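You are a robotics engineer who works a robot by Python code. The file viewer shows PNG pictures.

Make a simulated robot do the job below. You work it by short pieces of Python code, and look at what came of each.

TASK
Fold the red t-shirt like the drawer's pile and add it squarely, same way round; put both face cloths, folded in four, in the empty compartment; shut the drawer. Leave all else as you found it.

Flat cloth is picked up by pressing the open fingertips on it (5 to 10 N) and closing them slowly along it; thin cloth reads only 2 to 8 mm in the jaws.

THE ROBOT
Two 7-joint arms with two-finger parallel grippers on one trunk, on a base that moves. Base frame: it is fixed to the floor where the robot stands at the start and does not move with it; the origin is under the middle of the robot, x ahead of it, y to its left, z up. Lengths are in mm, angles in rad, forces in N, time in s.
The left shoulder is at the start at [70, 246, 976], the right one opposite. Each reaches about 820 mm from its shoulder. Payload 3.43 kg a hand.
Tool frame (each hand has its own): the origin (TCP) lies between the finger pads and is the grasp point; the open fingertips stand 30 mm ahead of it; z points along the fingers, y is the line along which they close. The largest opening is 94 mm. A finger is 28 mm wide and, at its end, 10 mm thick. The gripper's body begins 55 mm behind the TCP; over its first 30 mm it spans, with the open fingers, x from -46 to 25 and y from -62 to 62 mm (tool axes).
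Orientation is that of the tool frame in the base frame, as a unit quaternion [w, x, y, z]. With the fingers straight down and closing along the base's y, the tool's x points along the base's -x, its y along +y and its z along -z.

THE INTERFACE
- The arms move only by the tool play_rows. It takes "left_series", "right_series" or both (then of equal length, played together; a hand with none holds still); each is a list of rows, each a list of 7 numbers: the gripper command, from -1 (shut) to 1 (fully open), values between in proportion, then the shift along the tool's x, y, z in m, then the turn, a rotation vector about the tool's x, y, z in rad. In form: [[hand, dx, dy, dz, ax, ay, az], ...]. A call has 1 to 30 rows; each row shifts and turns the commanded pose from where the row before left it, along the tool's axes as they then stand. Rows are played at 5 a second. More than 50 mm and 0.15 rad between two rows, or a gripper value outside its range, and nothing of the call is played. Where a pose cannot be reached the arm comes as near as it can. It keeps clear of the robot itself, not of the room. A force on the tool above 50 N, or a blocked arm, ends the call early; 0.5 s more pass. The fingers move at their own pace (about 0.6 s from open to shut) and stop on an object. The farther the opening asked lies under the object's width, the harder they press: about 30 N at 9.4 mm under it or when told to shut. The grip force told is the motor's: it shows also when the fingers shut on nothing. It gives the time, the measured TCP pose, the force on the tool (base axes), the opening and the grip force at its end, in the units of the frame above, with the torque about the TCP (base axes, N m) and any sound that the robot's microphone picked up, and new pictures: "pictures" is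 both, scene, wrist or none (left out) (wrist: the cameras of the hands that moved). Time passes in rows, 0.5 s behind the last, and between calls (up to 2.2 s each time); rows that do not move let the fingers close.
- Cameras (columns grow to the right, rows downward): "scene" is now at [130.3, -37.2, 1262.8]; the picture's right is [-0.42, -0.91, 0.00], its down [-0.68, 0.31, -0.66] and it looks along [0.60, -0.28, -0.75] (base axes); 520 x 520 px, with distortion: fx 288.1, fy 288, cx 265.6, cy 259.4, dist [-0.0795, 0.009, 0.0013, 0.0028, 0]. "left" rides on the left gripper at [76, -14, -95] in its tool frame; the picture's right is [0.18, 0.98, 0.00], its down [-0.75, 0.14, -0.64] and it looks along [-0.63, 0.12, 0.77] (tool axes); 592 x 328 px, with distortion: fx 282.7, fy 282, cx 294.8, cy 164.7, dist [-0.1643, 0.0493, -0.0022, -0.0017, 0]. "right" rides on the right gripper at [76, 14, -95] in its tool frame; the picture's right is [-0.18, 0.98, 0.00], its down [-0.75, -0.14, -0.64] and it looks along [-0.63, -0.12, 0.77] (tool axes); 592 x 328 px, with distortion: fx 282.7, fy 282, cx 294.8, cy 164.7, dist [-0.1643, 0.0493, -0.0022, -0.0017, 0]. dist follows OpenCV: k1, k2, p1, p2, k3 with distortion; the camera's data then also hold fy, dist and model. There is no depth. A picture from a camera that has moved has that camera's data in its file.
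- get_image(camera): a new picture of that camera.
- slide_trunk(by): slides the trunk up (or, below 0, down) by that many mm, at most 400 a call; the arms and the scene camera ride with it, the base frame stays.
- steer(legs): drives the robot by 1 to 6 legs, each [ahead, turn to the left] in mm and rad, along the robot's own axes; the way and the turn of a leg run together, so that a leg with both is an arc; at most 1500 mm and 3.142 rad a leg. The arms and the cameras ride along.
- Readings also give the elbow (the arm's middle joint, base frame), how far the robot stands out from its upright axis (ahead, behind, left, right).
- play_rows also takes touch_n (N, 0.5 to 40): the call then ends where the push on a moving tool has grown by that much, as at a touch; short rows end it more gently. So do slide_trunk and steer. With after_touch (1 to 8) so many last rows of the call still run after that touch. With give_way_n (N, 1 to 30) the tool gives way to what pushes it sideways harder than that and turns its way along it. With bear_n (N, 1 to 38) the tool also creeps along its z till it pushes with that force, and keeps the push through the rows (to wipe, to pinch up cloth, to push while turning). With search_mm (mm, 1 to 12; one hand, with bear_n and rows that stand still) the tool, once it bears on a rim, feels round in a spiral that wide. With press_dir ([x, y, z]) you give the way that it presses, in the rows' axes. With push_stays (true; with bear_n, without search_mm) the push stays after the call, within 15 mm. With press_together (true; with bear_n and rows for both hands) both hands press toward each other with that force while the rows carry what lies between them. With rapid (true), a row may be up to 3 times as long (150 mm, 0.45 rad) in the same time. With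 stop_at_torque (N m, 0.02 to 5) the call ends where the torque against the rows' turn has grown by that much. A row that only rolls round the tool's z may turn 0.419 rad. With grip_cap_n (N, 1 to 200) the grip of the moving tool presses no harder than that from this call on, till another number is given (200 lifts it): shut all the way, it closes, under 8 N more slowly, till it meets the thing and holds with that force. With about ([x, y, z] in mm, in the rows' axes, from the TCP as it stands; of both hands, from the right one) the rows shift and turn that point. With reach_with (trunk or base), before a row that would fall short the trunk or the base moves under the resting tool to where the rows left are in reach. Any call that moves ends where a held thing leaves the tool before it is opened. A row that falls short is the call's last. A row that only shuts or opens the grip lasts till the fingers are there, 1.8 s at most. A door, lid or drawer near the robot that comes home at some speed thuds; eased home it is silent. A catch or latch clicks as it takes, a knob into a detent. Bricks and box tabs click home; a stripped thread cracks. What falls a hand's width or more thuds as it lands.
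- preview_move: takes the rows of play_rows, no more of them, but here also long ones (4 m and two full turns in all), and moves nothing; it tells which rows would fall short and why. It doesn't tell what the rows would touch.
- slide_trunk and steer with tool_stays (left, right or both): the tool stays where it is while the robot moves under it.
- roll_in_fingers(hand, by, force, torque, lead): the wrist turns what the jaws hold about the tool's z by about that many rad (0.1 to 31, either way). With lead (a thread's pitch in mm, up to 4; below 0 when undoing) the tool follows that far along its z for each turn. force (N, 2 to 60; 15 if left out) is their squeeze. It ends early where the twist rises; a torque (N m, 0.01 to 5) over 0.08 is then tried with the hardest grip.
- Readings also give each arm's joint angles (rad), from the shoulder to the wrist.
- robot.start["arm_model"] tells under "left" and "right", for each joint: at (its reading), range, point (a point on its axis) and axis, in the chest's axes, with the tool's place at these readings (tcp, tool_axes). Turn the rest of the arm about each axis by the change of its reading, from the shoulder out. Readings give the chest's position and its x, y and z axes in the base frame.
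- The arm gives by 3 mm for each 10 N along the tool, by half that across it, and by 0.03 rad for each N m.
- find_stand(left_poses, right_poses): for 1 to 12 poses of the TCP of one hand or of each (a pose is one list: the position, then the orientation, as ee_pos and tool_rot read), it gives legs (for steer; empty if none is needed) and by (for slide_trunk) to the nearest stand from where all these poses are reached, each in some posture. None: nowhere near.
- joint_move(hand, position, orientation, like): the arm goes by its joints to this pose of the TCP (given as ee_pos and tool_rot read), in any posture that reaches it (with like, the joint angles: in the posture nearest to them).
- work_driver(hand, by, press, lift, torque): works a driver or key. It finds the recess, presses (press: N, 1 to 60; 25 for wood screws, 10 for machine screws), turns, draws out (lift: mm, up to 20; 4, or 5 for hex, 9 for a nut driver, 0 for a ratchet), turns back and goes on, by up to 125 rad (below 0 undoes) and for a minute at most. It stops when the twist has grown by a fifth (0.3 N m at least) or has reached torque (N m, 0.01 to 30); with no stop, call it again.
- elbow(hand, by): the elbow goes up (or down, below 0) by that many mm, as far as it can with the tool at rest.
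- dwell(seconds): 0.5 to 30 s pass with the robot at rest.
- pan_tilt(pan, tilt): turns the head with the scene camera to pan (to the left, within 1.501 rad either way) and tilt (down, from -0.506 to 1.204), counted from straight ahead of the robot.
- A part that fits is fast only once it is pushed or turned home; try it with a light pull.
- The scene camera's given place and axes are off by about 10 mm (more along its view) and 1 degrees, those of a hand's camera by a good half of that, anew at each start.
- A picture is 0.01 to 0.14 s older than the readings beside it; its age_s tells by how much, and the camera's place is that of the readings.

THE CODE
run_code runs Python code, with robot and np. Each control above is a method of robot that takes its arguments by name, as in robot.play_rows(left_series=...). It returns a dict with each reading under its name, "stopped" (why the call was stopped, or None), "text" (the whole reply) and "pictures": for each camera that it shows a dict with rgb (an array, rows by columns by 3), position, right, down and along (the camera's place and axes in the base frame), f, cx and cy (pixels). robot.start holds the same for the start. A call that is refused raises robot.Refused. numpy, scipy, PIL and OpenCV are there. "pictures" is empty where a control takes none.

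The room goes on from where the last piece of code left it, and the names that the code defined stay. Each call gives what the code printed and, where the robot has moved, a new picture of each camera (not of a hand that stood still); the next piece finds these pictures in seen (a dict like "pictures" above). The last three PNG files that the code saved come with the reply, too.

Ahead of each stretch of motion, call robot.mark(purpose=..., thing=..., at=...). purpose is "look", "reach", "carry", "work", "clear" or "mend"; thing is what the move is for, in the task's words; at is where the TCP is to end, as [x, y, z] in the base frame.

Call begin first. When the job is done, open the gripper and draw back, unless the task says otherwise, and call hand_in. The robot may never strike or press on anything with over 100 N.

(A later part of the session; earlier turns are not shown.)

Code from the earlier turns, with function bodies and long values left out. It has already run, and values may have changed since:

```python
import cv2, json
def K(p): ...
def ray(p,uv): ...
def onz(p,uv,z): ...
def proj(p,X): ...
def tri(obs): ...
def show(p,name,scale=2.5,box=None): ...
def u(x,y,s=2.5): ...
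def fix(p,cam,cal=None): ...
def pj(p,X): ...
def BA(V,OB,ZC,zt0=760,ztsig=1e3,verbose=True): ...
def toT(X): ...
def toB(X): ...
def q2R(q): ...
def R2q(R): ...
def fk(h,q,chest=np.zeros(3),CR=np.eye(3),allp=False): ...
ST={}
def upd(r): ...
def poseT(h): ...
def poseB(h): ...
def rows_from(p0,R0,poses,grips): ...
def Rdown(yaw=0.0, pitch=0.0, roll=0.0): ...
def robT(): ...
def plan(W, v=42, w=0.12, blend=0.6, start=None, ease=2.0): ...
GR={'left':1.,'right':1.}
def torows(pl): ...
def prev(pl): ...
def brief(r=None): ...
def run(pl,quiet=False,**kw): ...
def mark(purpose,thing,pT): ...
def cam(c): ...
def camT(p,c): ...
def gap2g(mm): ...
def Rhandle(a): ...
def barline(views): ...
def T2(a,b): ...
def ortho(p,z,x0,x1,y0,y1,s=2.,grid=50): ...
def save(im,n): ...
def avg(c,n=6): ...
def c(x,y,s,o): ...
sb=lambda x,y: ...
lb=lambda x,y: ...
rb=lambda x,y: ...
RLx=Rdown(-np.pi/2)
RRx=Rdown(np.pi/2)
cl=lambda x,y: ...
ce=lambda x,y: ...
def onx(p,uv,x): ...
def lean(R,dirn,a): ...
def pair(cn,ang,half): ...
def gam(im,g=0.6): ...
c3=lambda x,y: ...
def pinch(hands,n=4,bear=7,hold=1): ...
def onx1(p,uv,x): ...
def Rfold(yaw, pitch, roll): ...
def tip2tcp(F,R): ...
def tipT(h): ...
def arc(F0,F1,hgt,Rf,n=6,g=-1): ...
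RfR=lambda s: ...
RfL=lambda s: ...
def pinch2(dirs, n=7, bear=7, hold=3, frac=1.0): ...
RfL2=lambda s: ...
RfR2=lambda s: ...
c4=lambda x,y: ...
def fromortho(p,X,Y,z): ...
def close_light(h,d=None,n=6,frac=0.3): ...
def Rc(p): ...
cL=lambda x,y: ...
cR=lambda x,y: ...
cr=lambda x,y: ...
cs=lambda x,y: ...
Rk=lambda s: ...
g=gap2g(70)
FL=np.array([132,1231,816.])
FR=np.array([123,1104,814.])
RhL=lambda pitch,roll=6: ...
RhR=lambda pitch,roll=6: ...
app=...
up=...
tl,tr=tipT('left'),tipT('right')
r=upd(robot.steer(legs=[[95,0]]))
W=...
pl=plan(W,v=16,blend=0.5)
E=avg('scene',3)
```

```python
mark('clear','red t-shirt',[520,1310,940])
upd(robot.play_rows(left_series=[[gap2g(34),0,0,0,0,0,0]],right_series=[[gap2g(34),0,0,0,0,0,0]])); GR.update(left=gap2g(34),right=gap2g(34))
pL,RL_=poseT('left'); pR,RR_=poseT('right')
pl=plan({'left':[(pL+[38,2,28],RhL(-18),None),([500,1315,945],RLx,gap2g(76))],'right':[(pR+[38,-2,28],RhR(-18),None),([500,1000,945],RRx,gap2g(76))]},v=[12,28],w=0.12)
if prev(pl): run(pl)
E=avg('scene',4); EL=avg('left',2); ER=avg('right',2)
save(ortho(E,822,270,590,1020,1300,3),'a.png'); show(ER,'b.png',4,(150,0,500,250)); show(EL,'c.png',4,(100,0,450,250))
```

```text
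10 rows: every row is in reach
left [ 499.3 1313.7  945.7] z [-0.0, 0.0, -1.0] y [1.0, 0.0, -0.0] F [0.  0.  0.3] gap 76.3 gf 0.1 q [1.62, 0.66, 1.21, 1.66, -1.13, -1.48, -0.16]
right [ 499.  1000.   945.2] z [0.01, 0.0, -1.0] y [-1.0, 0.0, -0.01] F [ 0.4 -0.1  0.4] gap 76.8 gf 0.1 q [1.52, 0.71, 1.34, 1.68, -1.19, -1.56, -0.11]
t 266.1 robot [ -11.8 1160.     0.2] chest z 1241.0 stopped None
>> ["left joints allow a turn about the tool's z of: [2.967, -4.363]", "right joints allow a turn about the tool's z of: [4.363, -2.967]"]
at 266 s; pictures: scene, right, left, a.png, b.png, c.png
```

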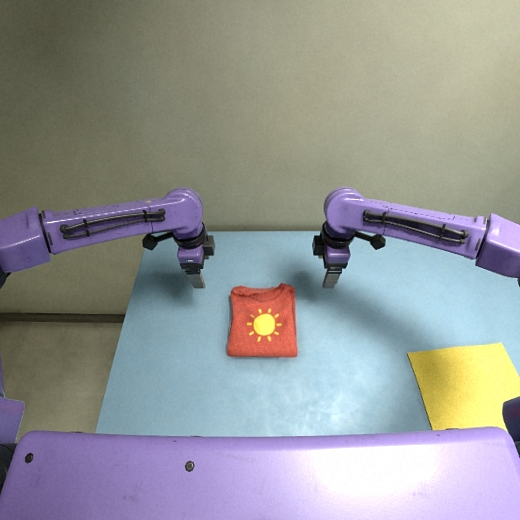

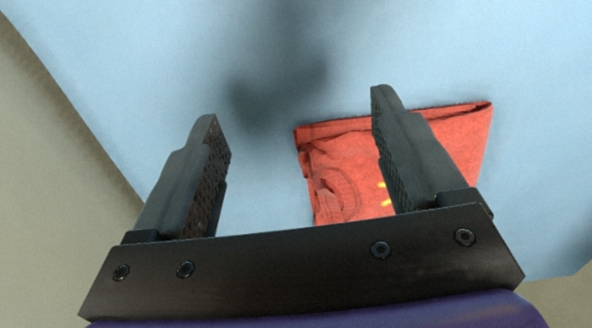

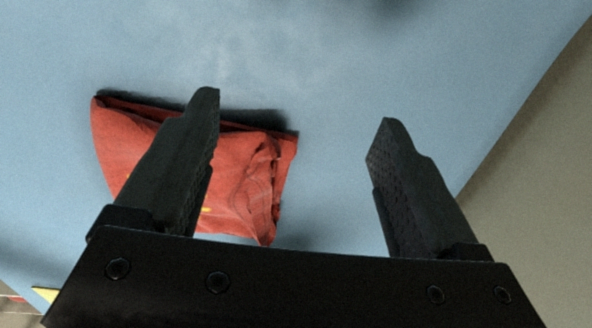

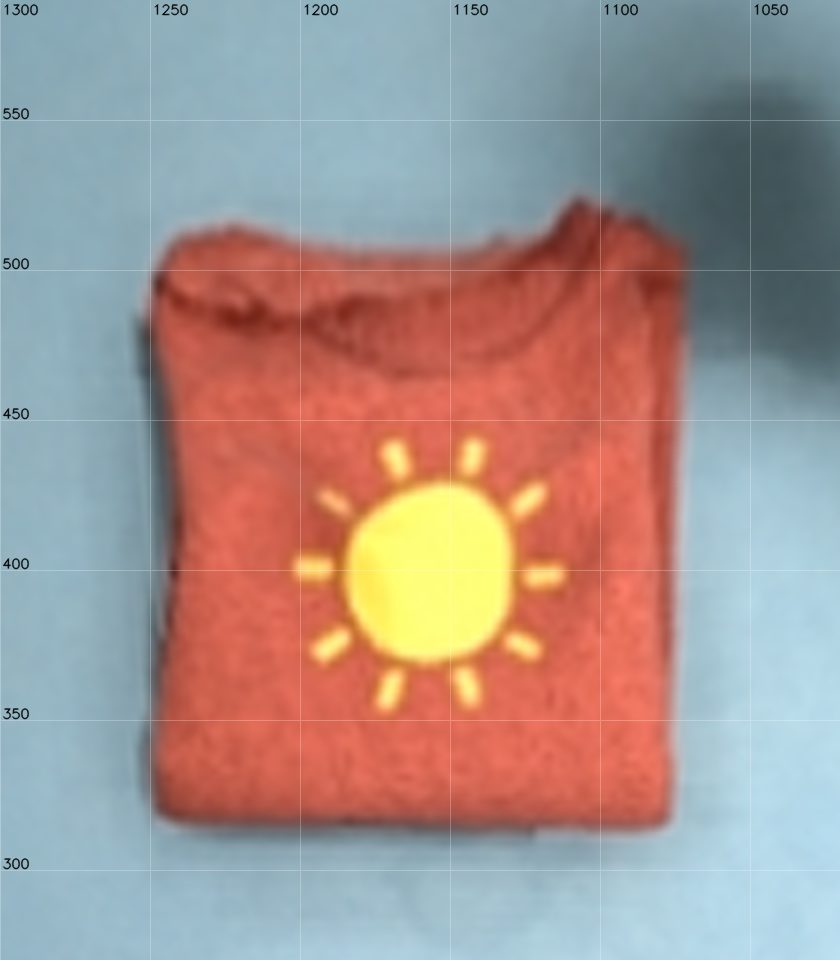

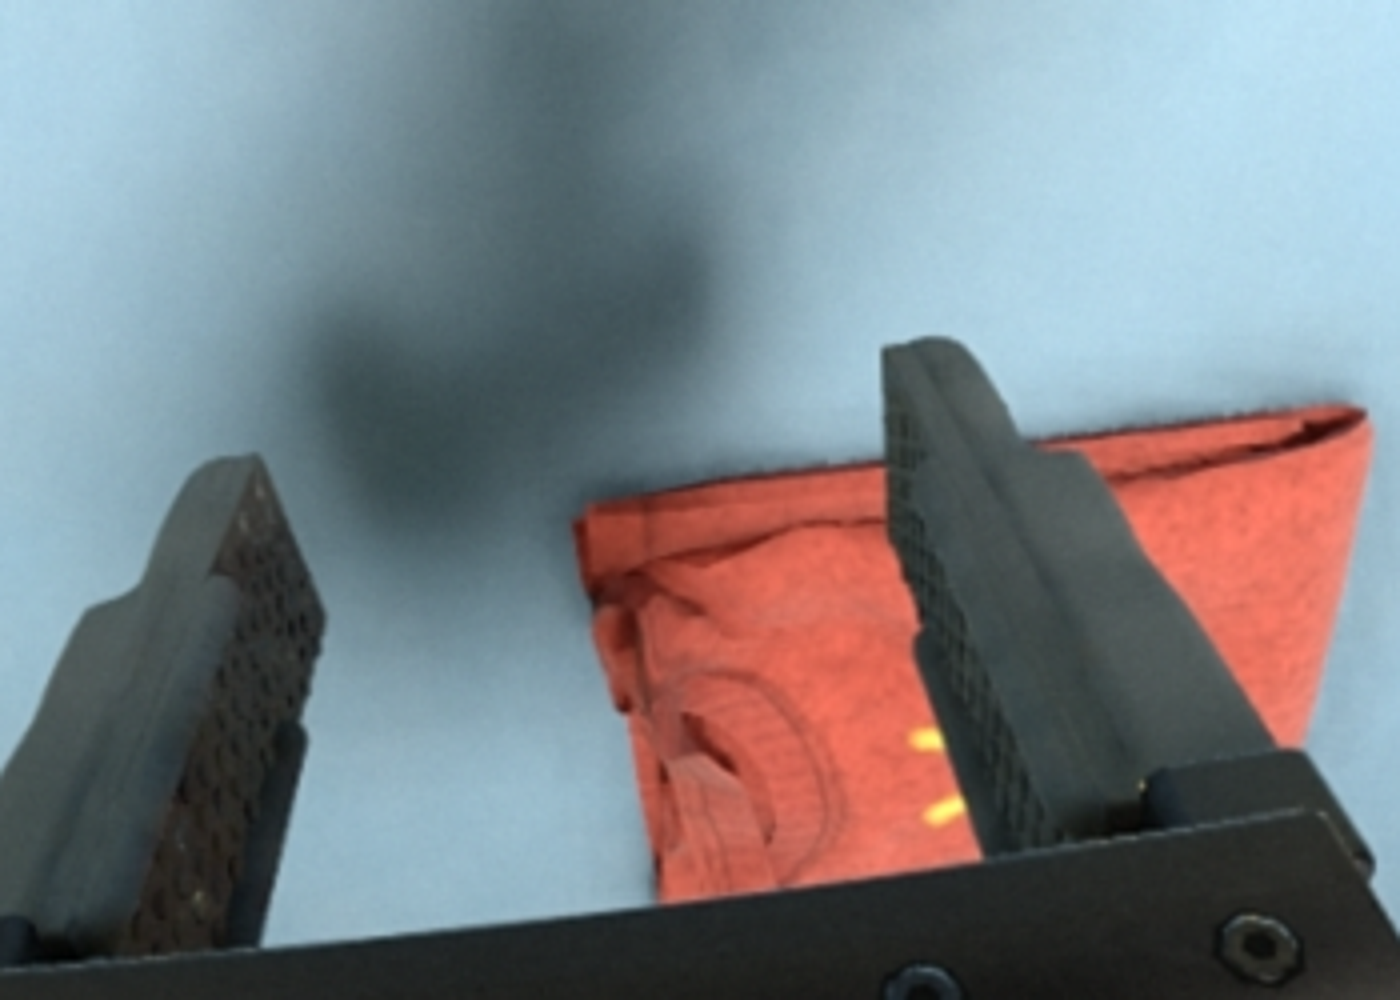

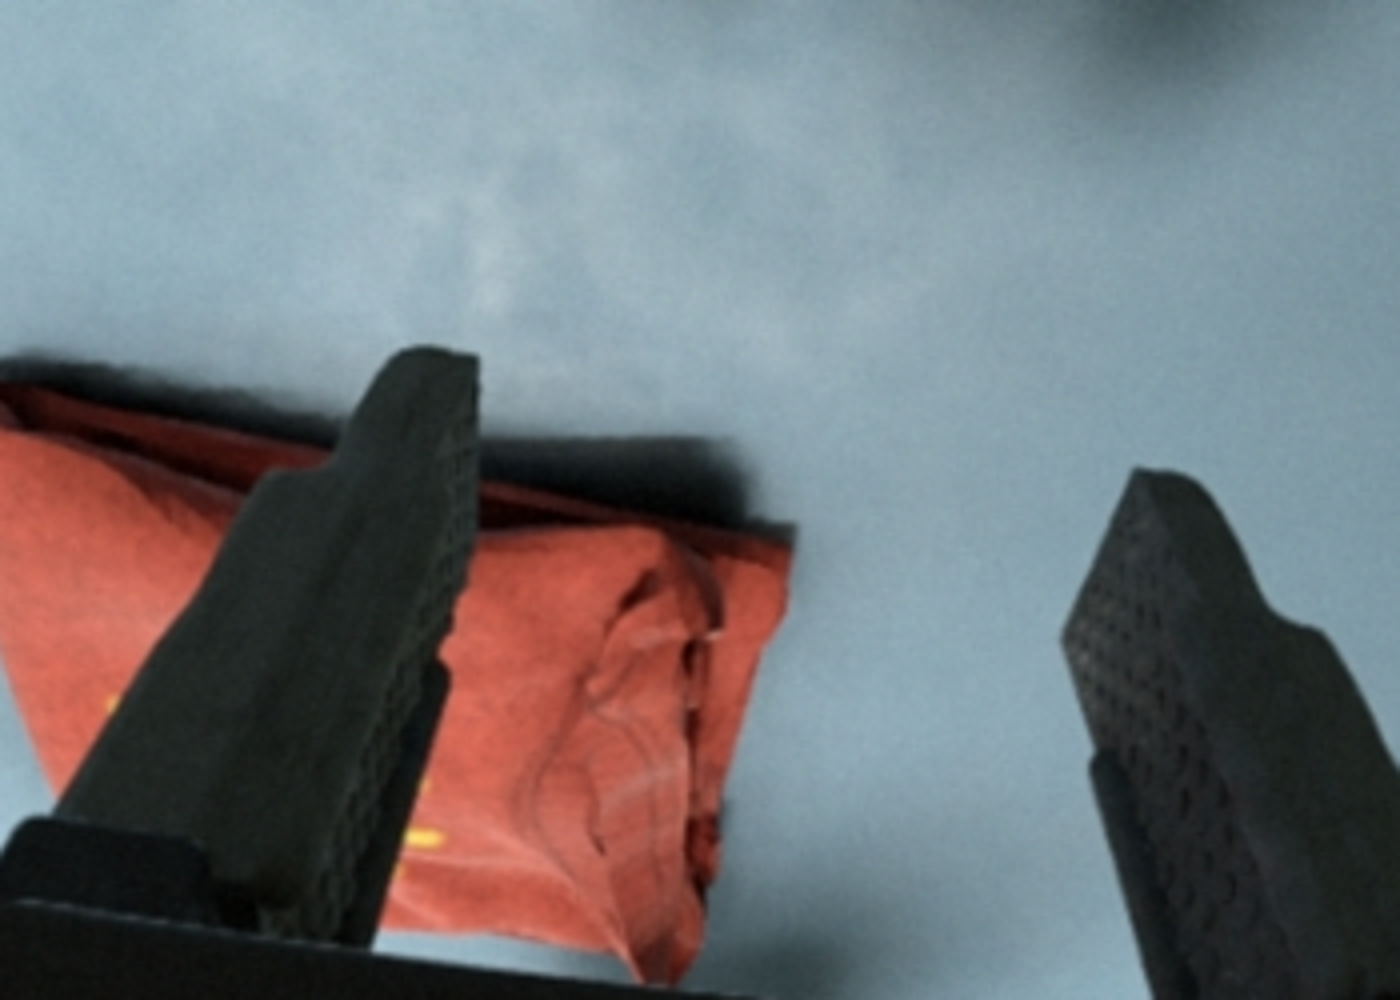

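```python
show(E,'a.png',14,(220,275,305,340)); show(EL,'b.png',9,(200,115,320,255)); show(ER,'c.png',10,(280,110,390,230))
def blob(p,box):
    im=p['rgb'].astype(int); m=((im[...,1]>150)&(im[...,0]>200)&(im[...,2]<140)).astype('u1'); n,lab,st,ce=cv2.connectedComponentsWithStats(m)
    return [(ce[i].round(1),st[i,4]) for i in range(1,n) if box[0]<ce[i][0]<box[2] and box[1]<ce[i][1]<box[3]]
print(blob(E,(230,290,300,350))); print(blob(ER,(360,160,420,230))); print(blob(EL,(100,180,230,230)))
```

```text
[(array([264.8, 323.4]), np.int32(448)), (array([252. , 315.5]), np.int32(4)), (array([249. , 323.5]), np.int32(10)), (array([278.5, 324. ]), np.int32(14)), (array([251.1, 332.8]), np.int32(15)), (array([258.8, 338.3]), np.int32(15)), (array([268.8, 337.9]), np.int32(13))]
[(array([381.3, 184.6]), np.int32(40)), (array([385.6, 202.2]), np.int32(56))]
[(array([205.5, 209.1]), np.int32(37))]
at 266 s; pictures: a.png, b.png, c.png
```

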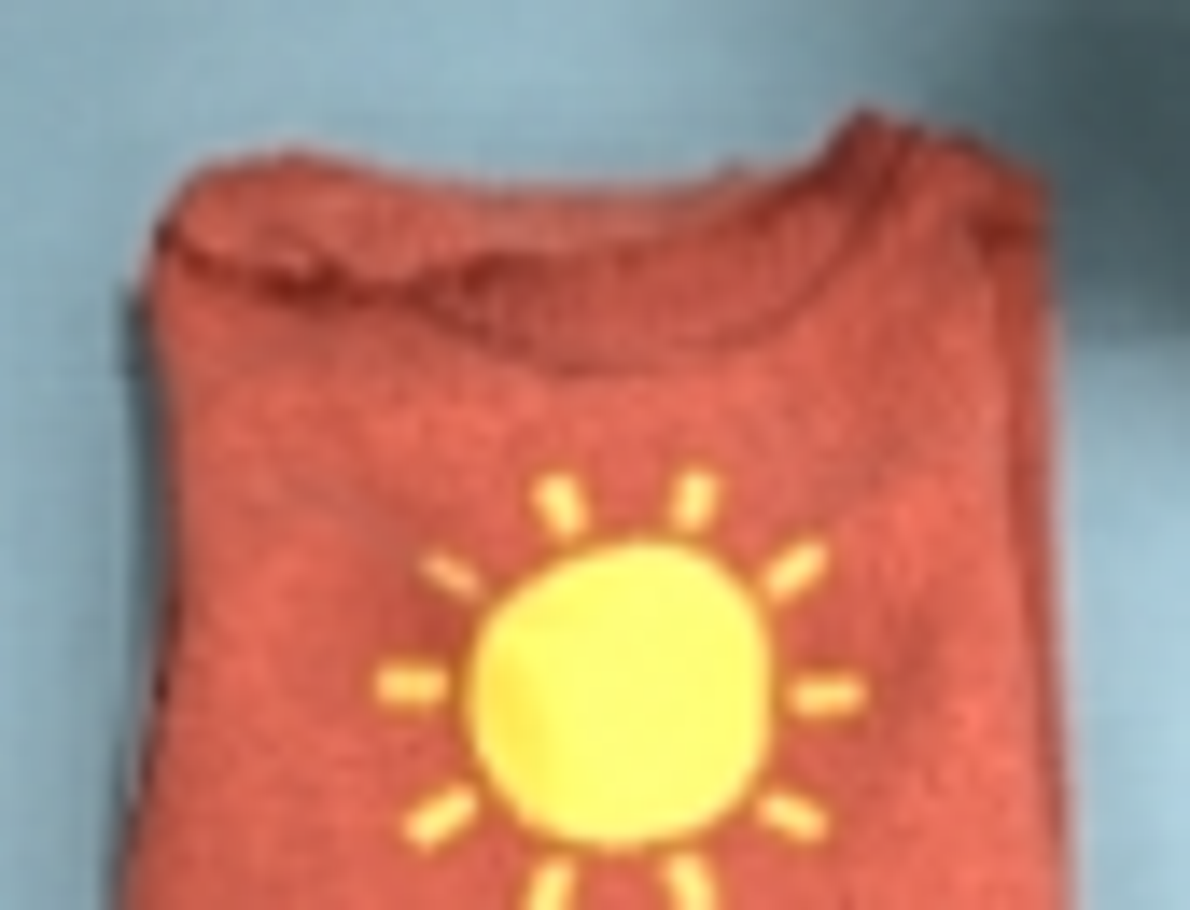

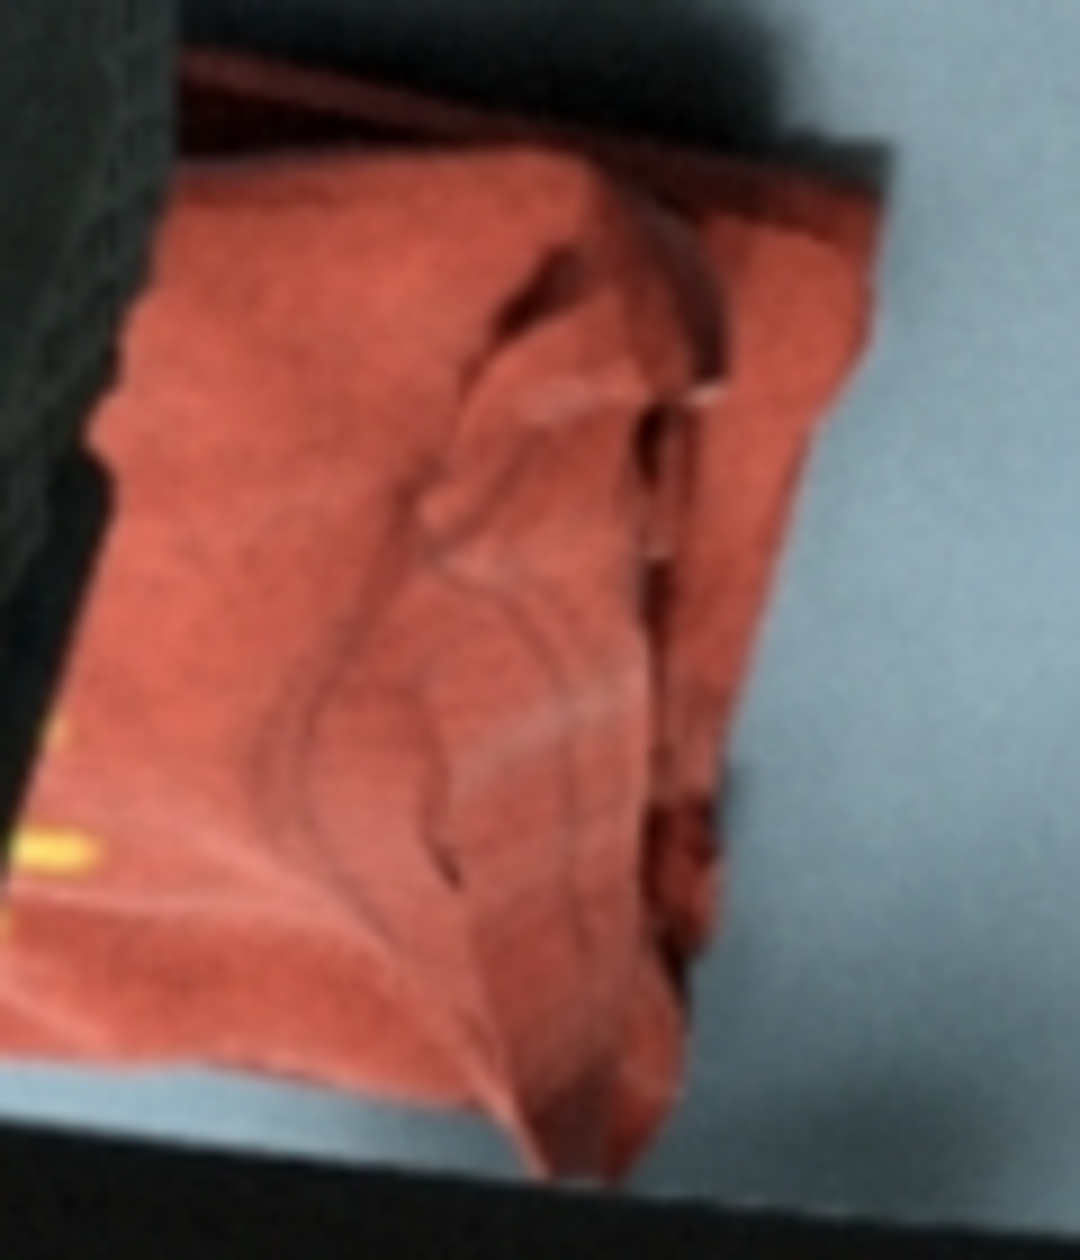

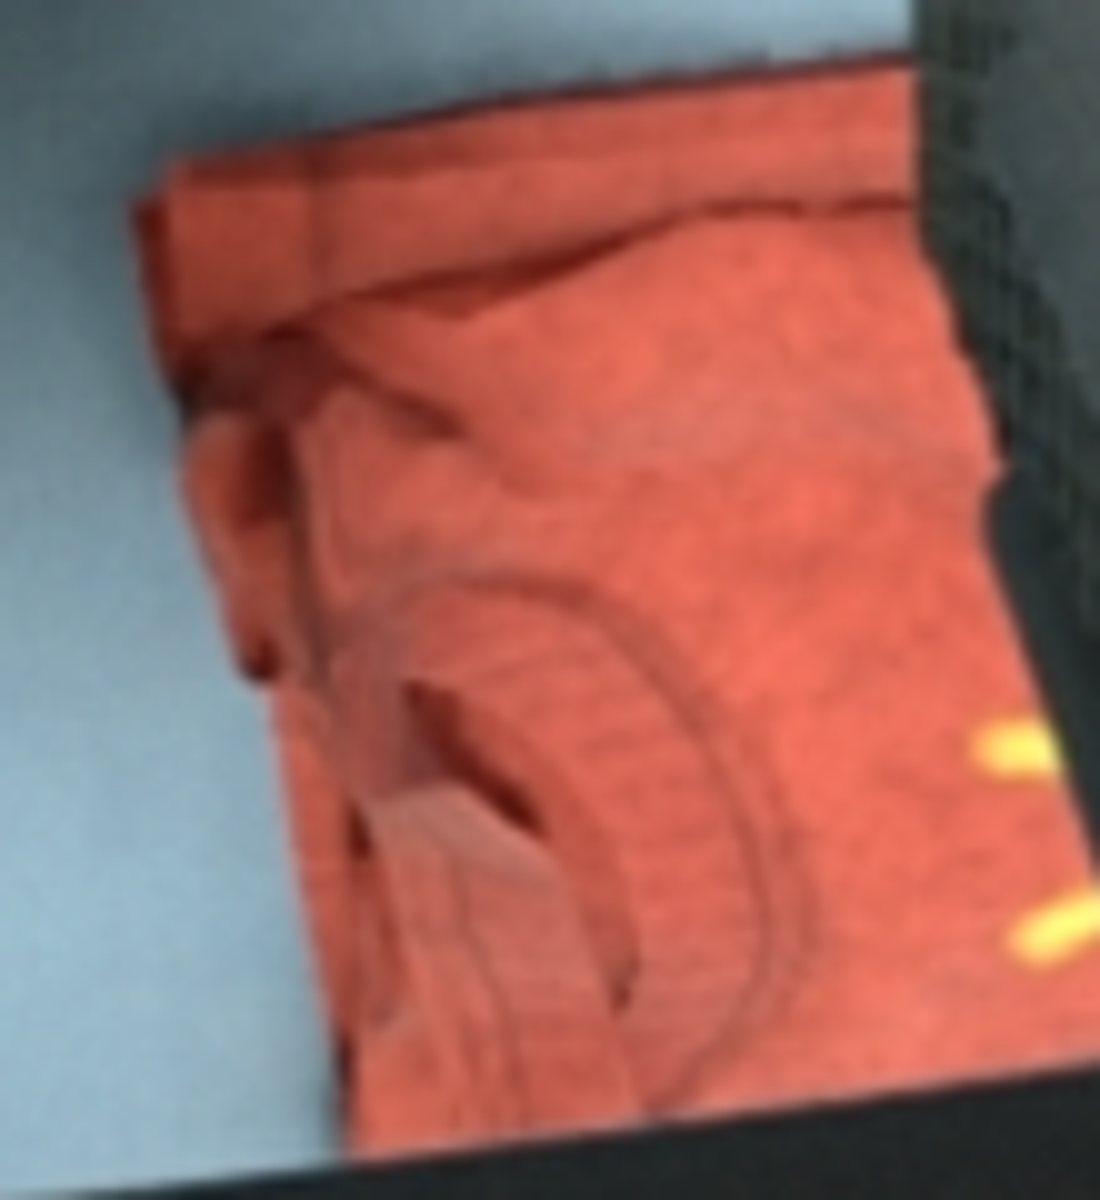

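```python
s_=lambda x,y:(E,c(x,y,14,(220,275))); l_=lambda x,y:(EL,c(x,y,9,(200,115))); r_=lambda x,y:(ER,c(x,y,10,(280,110)))
for n,o in dict(rayR=[s_(697,500),r_(1020,748),l_(48,850)],rayL=[s_(560,505),r_(1058,925)],collarlow=[s_(610,372),l_(300,790),r_(770,930)],Ltip=[s_(335,272),l_(422,510)],Lsh=[s_(158,245),l_(590,160)],Lfoldtop=[s_(290,155),l_(645,390)],Rtip=[s_(868,105),l_(580,1185),r_(375,800)],backmid=[s_(600,250),l_(455,830),r_(600,990)]).items(): print(n,tri(o))
print('hemL',onz(EL,c(890,185,9,(200,115)),803),'hemR',onz(ER,c(140,200,10,(280,110)),803))
```

```text
rayR (array([ 433.5, 1142.4,  832.7]), [array([-0. , -0.3]), array([ 0.7, -0.2]), array([ 0.2, -0.3])])
rayL (array([ 430.4, 1167.9,  836. ]), [array([ 0., -0.]), array([0. , 0.1])])
collarlow (array([ 461.6, 1160.2,  834.6]), [array([-0.6, -1. ]), array([-1.7,  0.2]), array([ 0.2, -2. ])])
Ltip (array([ 475.4, 1211.8,  841.6]), [array([-0.2,  0.4]), array([1.1, 1.1])])
Lsh (array([ 487.4, 1248.1,  829.7]), [array([-0.4,  0.6]), array([1.6, 1.7])])
Lfoldtop (array([ 499.3, 1223.9,  837. ]), [array([-1. ,  1.9]), array([4.6, 4.7])])
Rtip (array([ 502.3, 1111.7,  854.8]), [array([-1.1,  1. ]), array([-0.6,  2.8]), array([-2.9, -1.4])])
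backmid (array([ 481.7, 1161.8,  840. ]), [array([-0.5,  0.1]), array([-0.1,  1.1]), array([-0.4, -0.8])])
hemL [ 518.6 1234.5  803. ] hemR [ 515.3 1077.6  803. ]
at 266 s; pictures: none, as the robot has not moved
```

```python
g=gap2g(70); off=40
def st(h,X,Y,z,roll=14,pitch=0):
    R=RhL(pitch,roll) if h=='left' else RhR(pitch,roll); return (tip2tcp([X+off,Y,z],R),R,g)
W={'left':[st('left',470,1218,870),st('left',476,1211,837),st('left',505,1211,833),st('left',545,1211,827),st('left',552,1220,870)],
   'right':[st('right',470,1102,870),st('right',476,1111,840),st('right',505,1111,835),st('right',545,1111,829),st('right',552,1100,870)]}
pl=plan(W,v=[26,12,10,10,16],blend=0.35)
mark('mend','red t-shirt',W['left'][-1][0])
if prev(pl): run(pl)
E=avg('scene',4); save(ortho(E,830,270,590,1020,1300,3),'a.png')
```

```text
19 rows: every row is in reach
left [ 591.9 1227.4  898.9] z [0.0, -0.24, -0.97] y [1.0, -0.0, 0.0] F [-0.1  0.3 -0.3] gap 70.3 gf 0.1 q [1.39, 0.3, 1.37, 1.02, -1.02, -1.31, -0.55]
right [ 591.3 1093.1  898.2] z [-0.0, 0.24, -0.97] y [-1.0, -0.0, 0.0] F [-0.2  0.2 -0.6] gap 69.8 gf 0.1 q [1.32, 0.31, 1.51, 1.02, -1.12, -1.38, -0.5]
t 270.3 robot [ -11.8 1160.     0.2] chest z 1241.2 stopped None
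>> ["left joints allow a turn about the tool's z of: [2.443, -4.189]", "right joints allow a turn about the tool's z of: [4.189, -2.443]"]
at 270 s; pictures: scene, right, left, a.png
```

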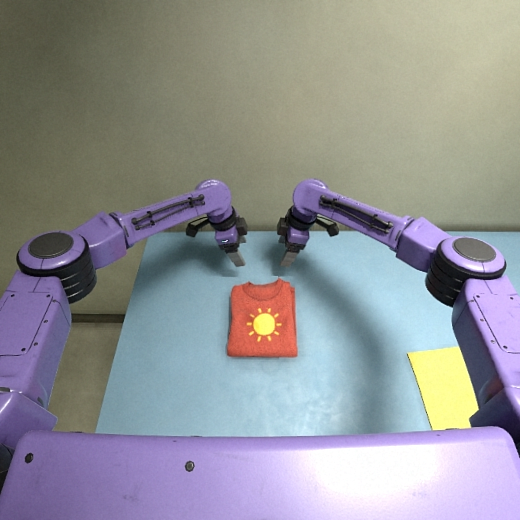

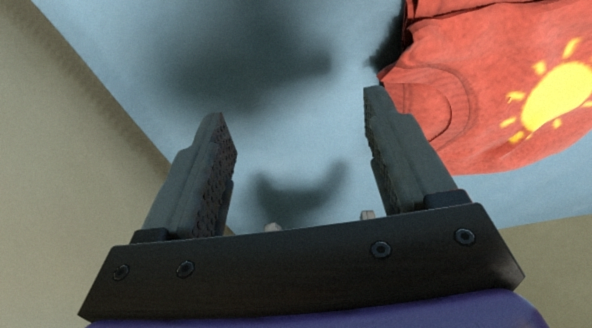

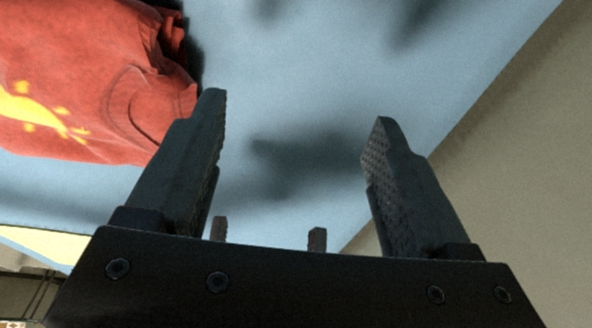

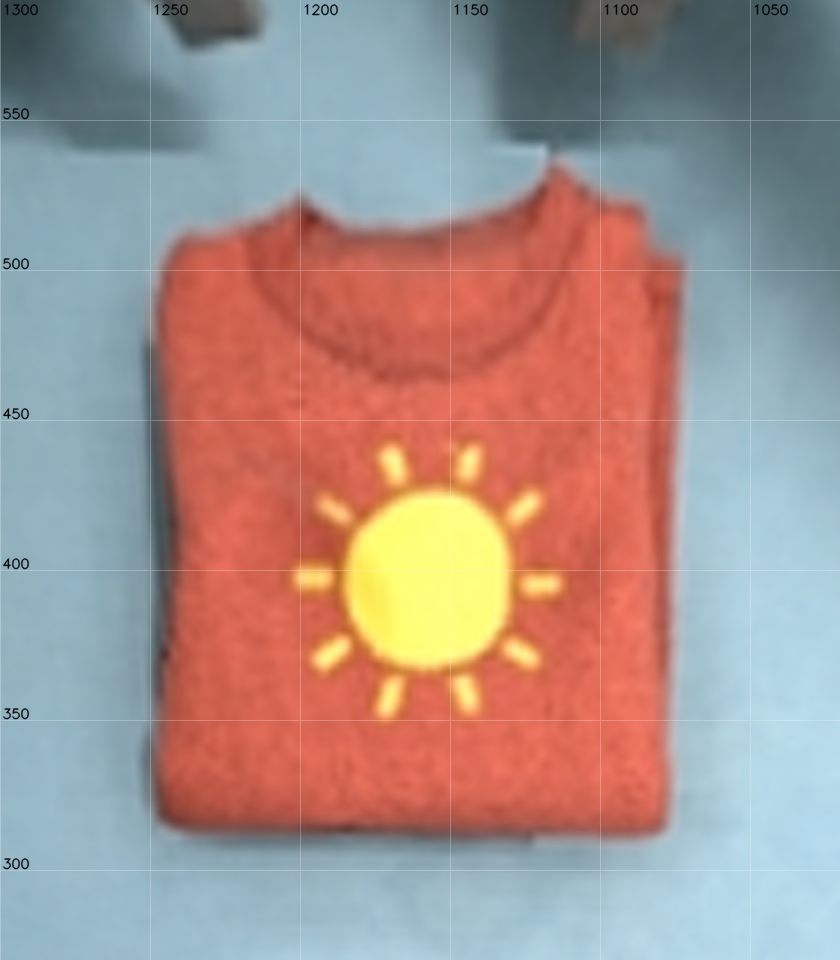

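```python
g=gap2g(72); FL=np.array([500,1222,816.]); FR=np.array([502,1099,816.]); RL_,RR_=RhL(-15,6),RhR(-15,6)
app={'left':[(tip2tcp(FL+[3,0,48],RL_),RL_,g),(tip2tcp(FL,RL_),RL_,g)],'right':[(tip2tcp(FR+[3,0,48],RR_),RR_,g),(tip2tcp(FR,RR_),RR_,g)]}
pl=plan(app,v=[26,12])
if prev(pl):
    mark('reach','red t-shirt',app['left'][-1][0])
    run(pl,quiet=True)
    r=upd(robot.play_rows(left_series=[[g,0,0,0,0,0,0]]*6,right_series=[[g,0,0,0,0,0,0]]*6,bear_n=8)); brief(r); print(tipT('left'),tipT('right'))
EL=avg('left',2); ER=avg('right',2); show(ER,'b.png',4,(150,0,500,250)); show(EL,'c.png',4,(100,0,450,250))
```

```text
10 rows: every row is in reach
left [ 506.8 1224.9  841.6] z [-0.25, -0.1, -0.96] y [0.97, -0.02, -0.25] F [0.3 2.9 7.9] gap 70.0 gf 0.1 q [1.32, 0.26, 1.29, 1.07, -0.92, -1.5, -0.4]
right [ 509.  1096.1  841.4] z [-0.24, 0.1, -0.97] y [-0.97, -0.02, 0.24] F [ 2.2 -1.9  8.1] gap 72.8 gf 0.6 q [1.27, 0.27, 1.39, 1.06, -1.0, -1.55, -0.35]
t 274.1 robot [ -11.8 1160.     0.2] chest z 1240.3 stopped None
>> ['left_mean force: [1.5, 1.39, 5.31]', 'right_mean force: [0.13, -1.89, 4.94]', "left joints allow a turn about the tool's z of: [2.618, -4.189]", "right joints allow a turn about the tool's z of: [4.014, -2.618]"]
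[ 499.3 1222.   812.7] [ 501.7 1099.   812.4]
at 274 s; pictures: scene, right, left, b.png, c.png
```

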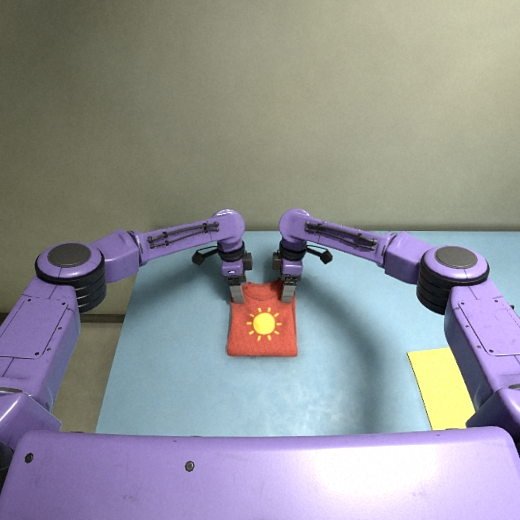

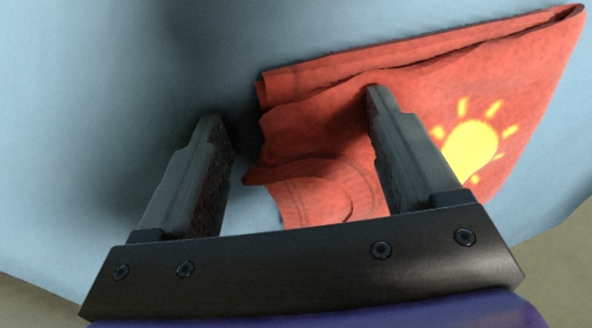

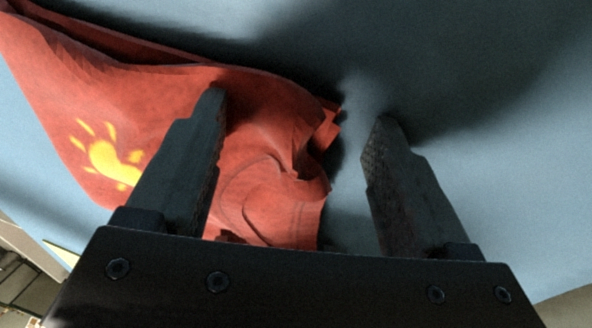

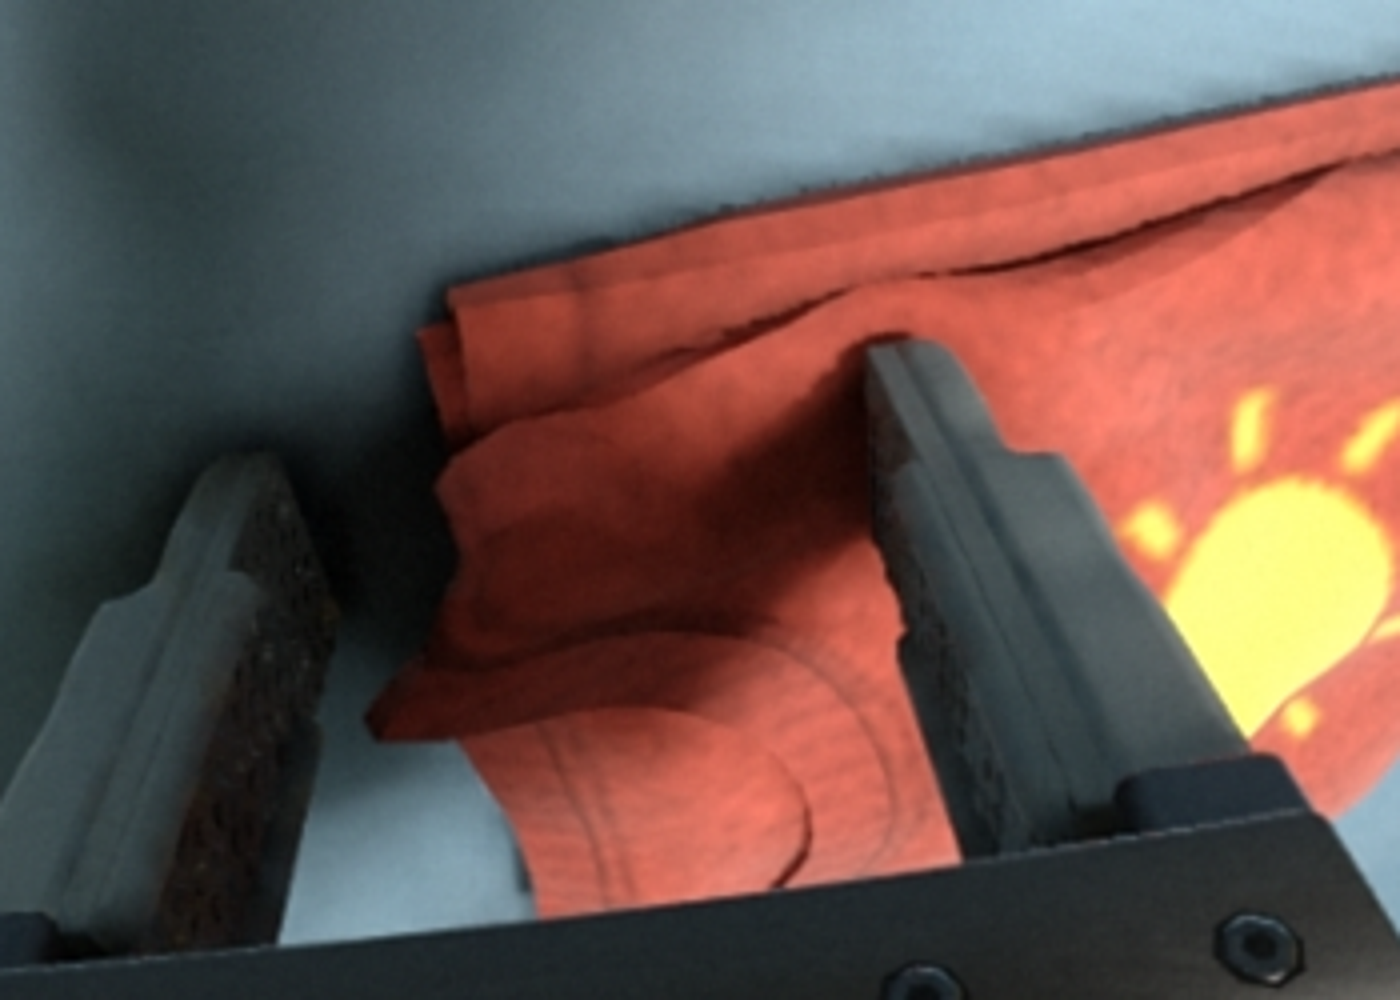

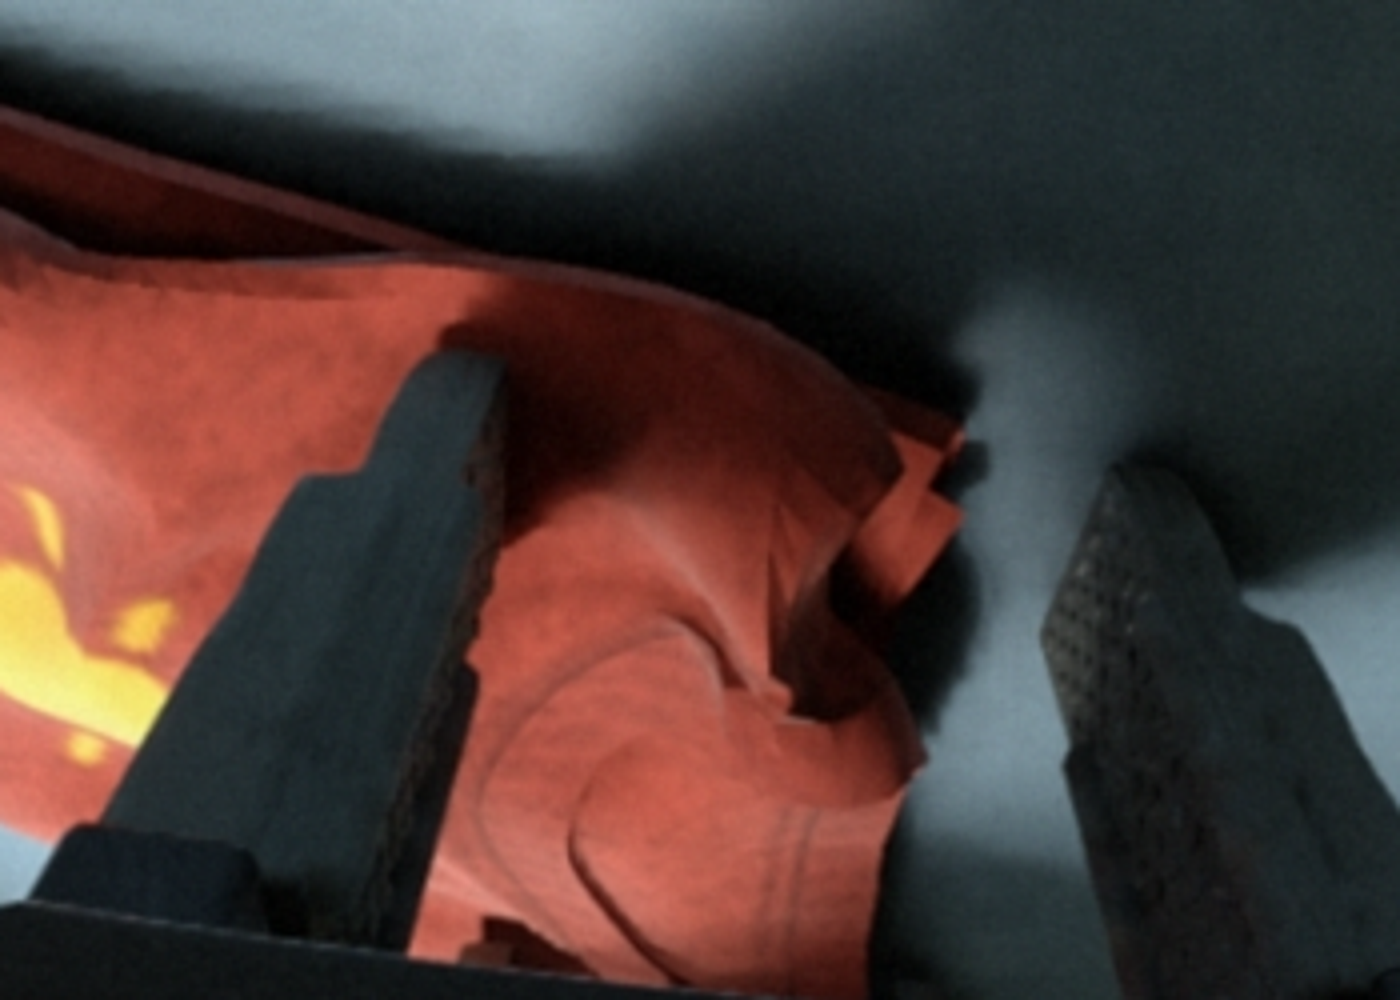

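```python
def scoop(hs,gaps,pitches,Rf,bear=8):
    pl={}
    for h in hs:
        p,R=poseT(h); e=R[:,1]*np.sign(R[0,1]); N=tipT(h)-gaps[0]/2*e; o=[]
        for gp,pt in zip(gaps,pitches):
            R2_=Rf[h](pt); e=R2_[:,1]*np.sign(R2_[0,1]); o.append((tip2tcp(N+max(gp,16)/2*e,R2_),R2_,gap2g(gp) if gp>0 else -1))
        pl[h]=o
    return run(pl,bear_n=bear)
gaps=[72,68,64,60,56,52,48,44,40,35,30,24,18,10,0,0,0]
pit=[-np.degrees(np.arcsin(min(0.48,21/max(g_,1)))) for g_ in gaps]; pit[0]=-15.5
mark('reach','red t-shirt',poseT('left')[0]+[-20,0,5])
scoop(['left','right'],gaps,pit,{'left':lambda p:RhL(p,6),'right':lambda p:RhR(p,6)})
print(tipT('left'),tipT('right'))
EL=avg('left',2); ER=avg('right',2); show(ER,'b.png',4,(150,0,500,250)); show(EL,'c.png',4,(100,0,450,250))
```

```text
left [ 480.8 1223.9  837.4] z [-0.49, -0.09, -0.87] y [0.87, -0.05, -0.48] F [ 1.8 -0.5  7.6] gap 7.9 gf 22.7 q [1.26, 0.16, 1.29, 0.85, -0.63, -1.77, -0.43]
right [ 482.8 1096.7  836.4] z [-0.49, 0.1, -0.87] y [-0.87, -0.06, 0.49] F [1.9 1.8 7.8] gap 7.1 gf 17.3 q [1.22, 0.15, 1.39, 0.82, -0.69, -1.83, -0.4]
t 278.6 robot [ -11.8 1160.     0.2] chest z 1240.2 stopped None
>> ['left_mean force: [0.88, -1.63, 7.42]', 'right_mean force: [2.23, -0.01, 7.26]', "left joints allow a turn about the tool's z of: [2.793, -3.84]", "right joints allow a turn about the tool's z of: [3.84, -2.793]"]
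[ 466.2 1221.1  811.3] [ 468.1 1099.6  810.4]
at 279 s; pictures: scene, right, left, b.png, c.png
```

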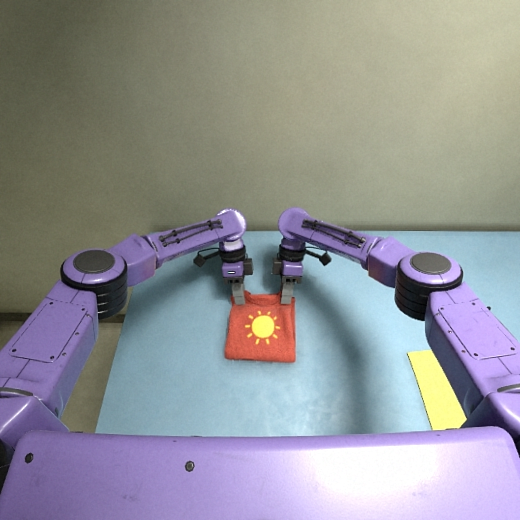

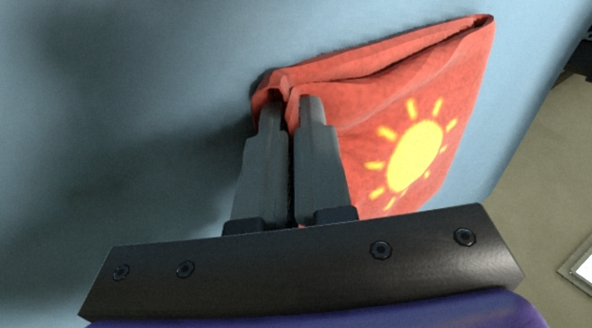

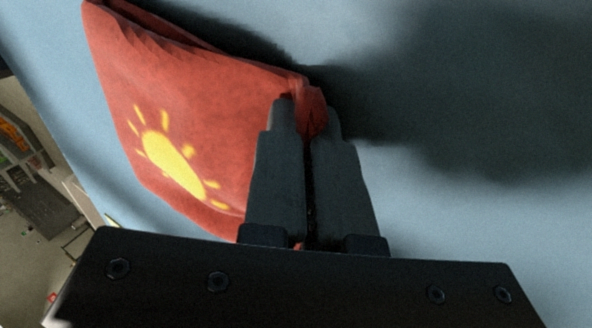

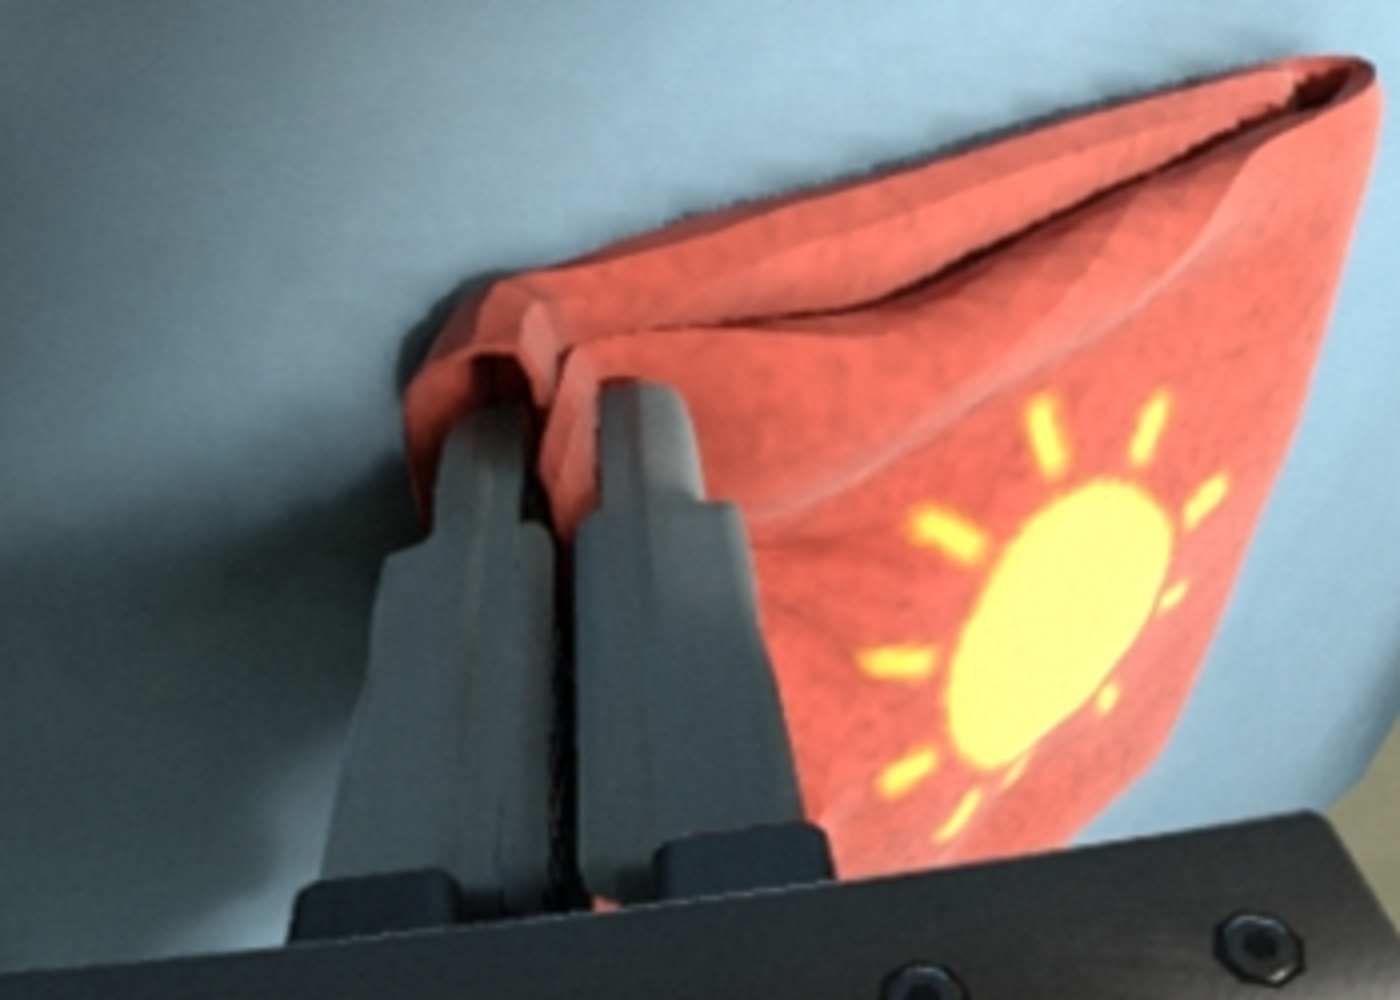

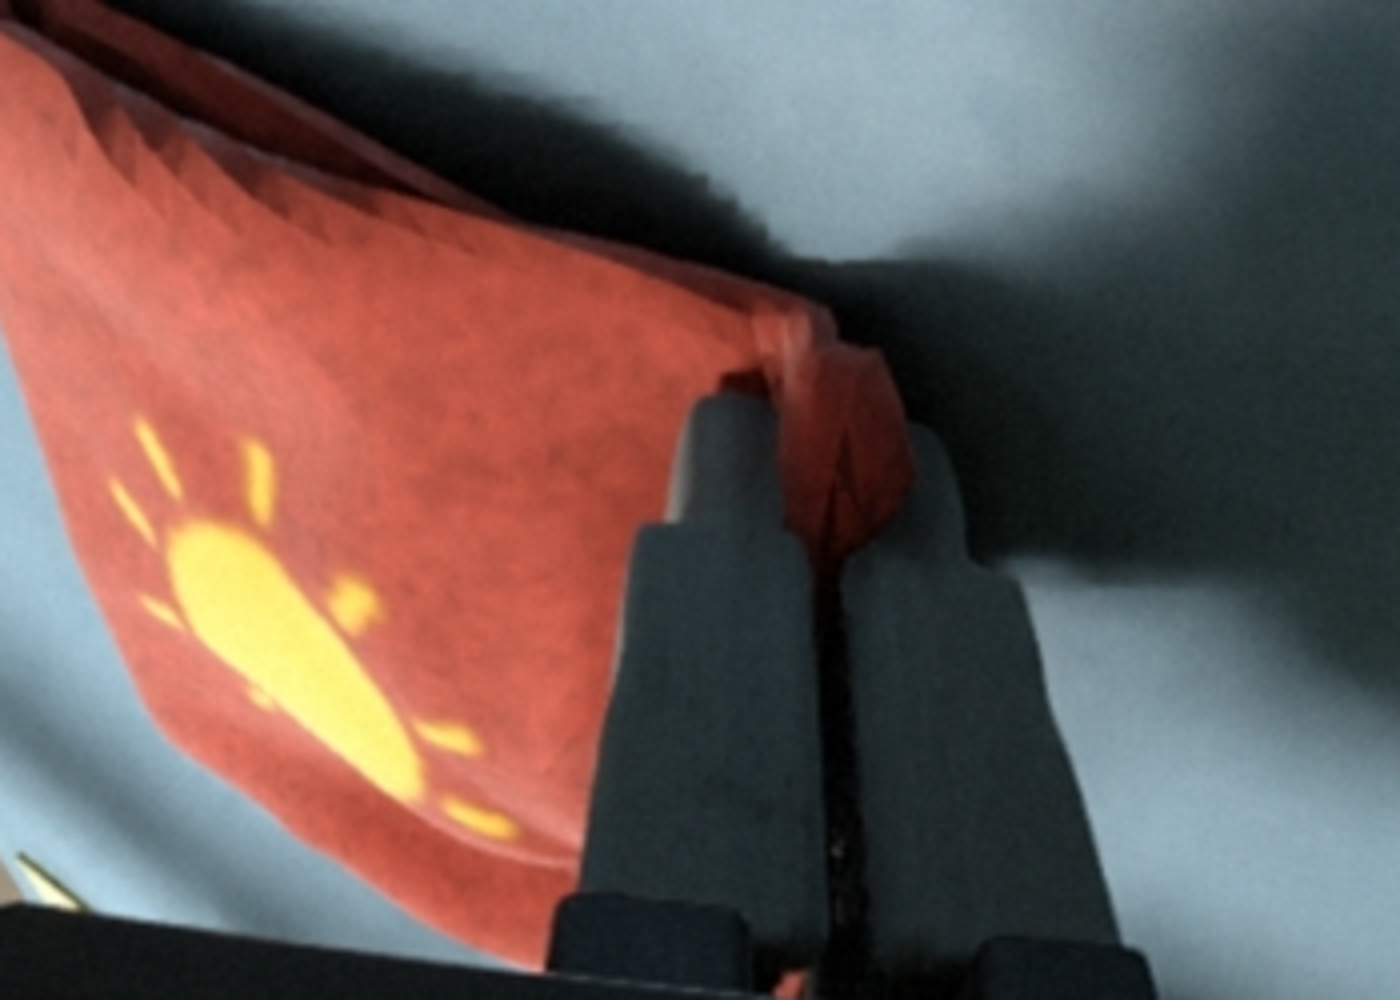

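```python
tl,tr=tipT('left'),tipT('right')
mark('carry','red t-shirt',tl+[0,0,75])
run(plan({'left':[(tip2tcp(tl+[-6,0,48],RhL(-18)),RhL(-18),-1)],'right':[(tip2tcp(tr+[-8,0,49],RhR(-18)),RhR(-18),-1)]},v=12))
EL=avg('left',2); ER=avg('right',2); show(ER,'b.png',4,(150,0,500,250)); show(EL,'c.png',4,(100,0,450,250))
```

```text
left [ 468.5 1224.1  884.5] z [-0.31, -0.1, -0.95] y [0.95, -0.04, -0.31] F [ 0.  -0.1  0. ] gap 7.5 gf 20.9 q [1.44, 0.37, 1.24, 1.33, -0.83, -1.53, -0.27]
right [ 469.2 1096.9  884.6] z [-0.32, 0.1, -0.94] y [-0.95, -0.04, 0.32] F [-0.4  0.6 -0.9] gap 6.7 gf 16.3 q [1.37, 0.38, 1.34, 1.31, -0.87, -1.61, -0.22]
t 280.4 robot [ -11.8 1160.     0.2] chest z 1240.2 stopped None
>> ["left joints allow a turn about the tool's z of: [2.967, -4.189]", "right joints allow a turn about the tool's z of: [4.189, -2.967]"]
at 280 s; pictures: scene, right, left, b.png, c.png
```

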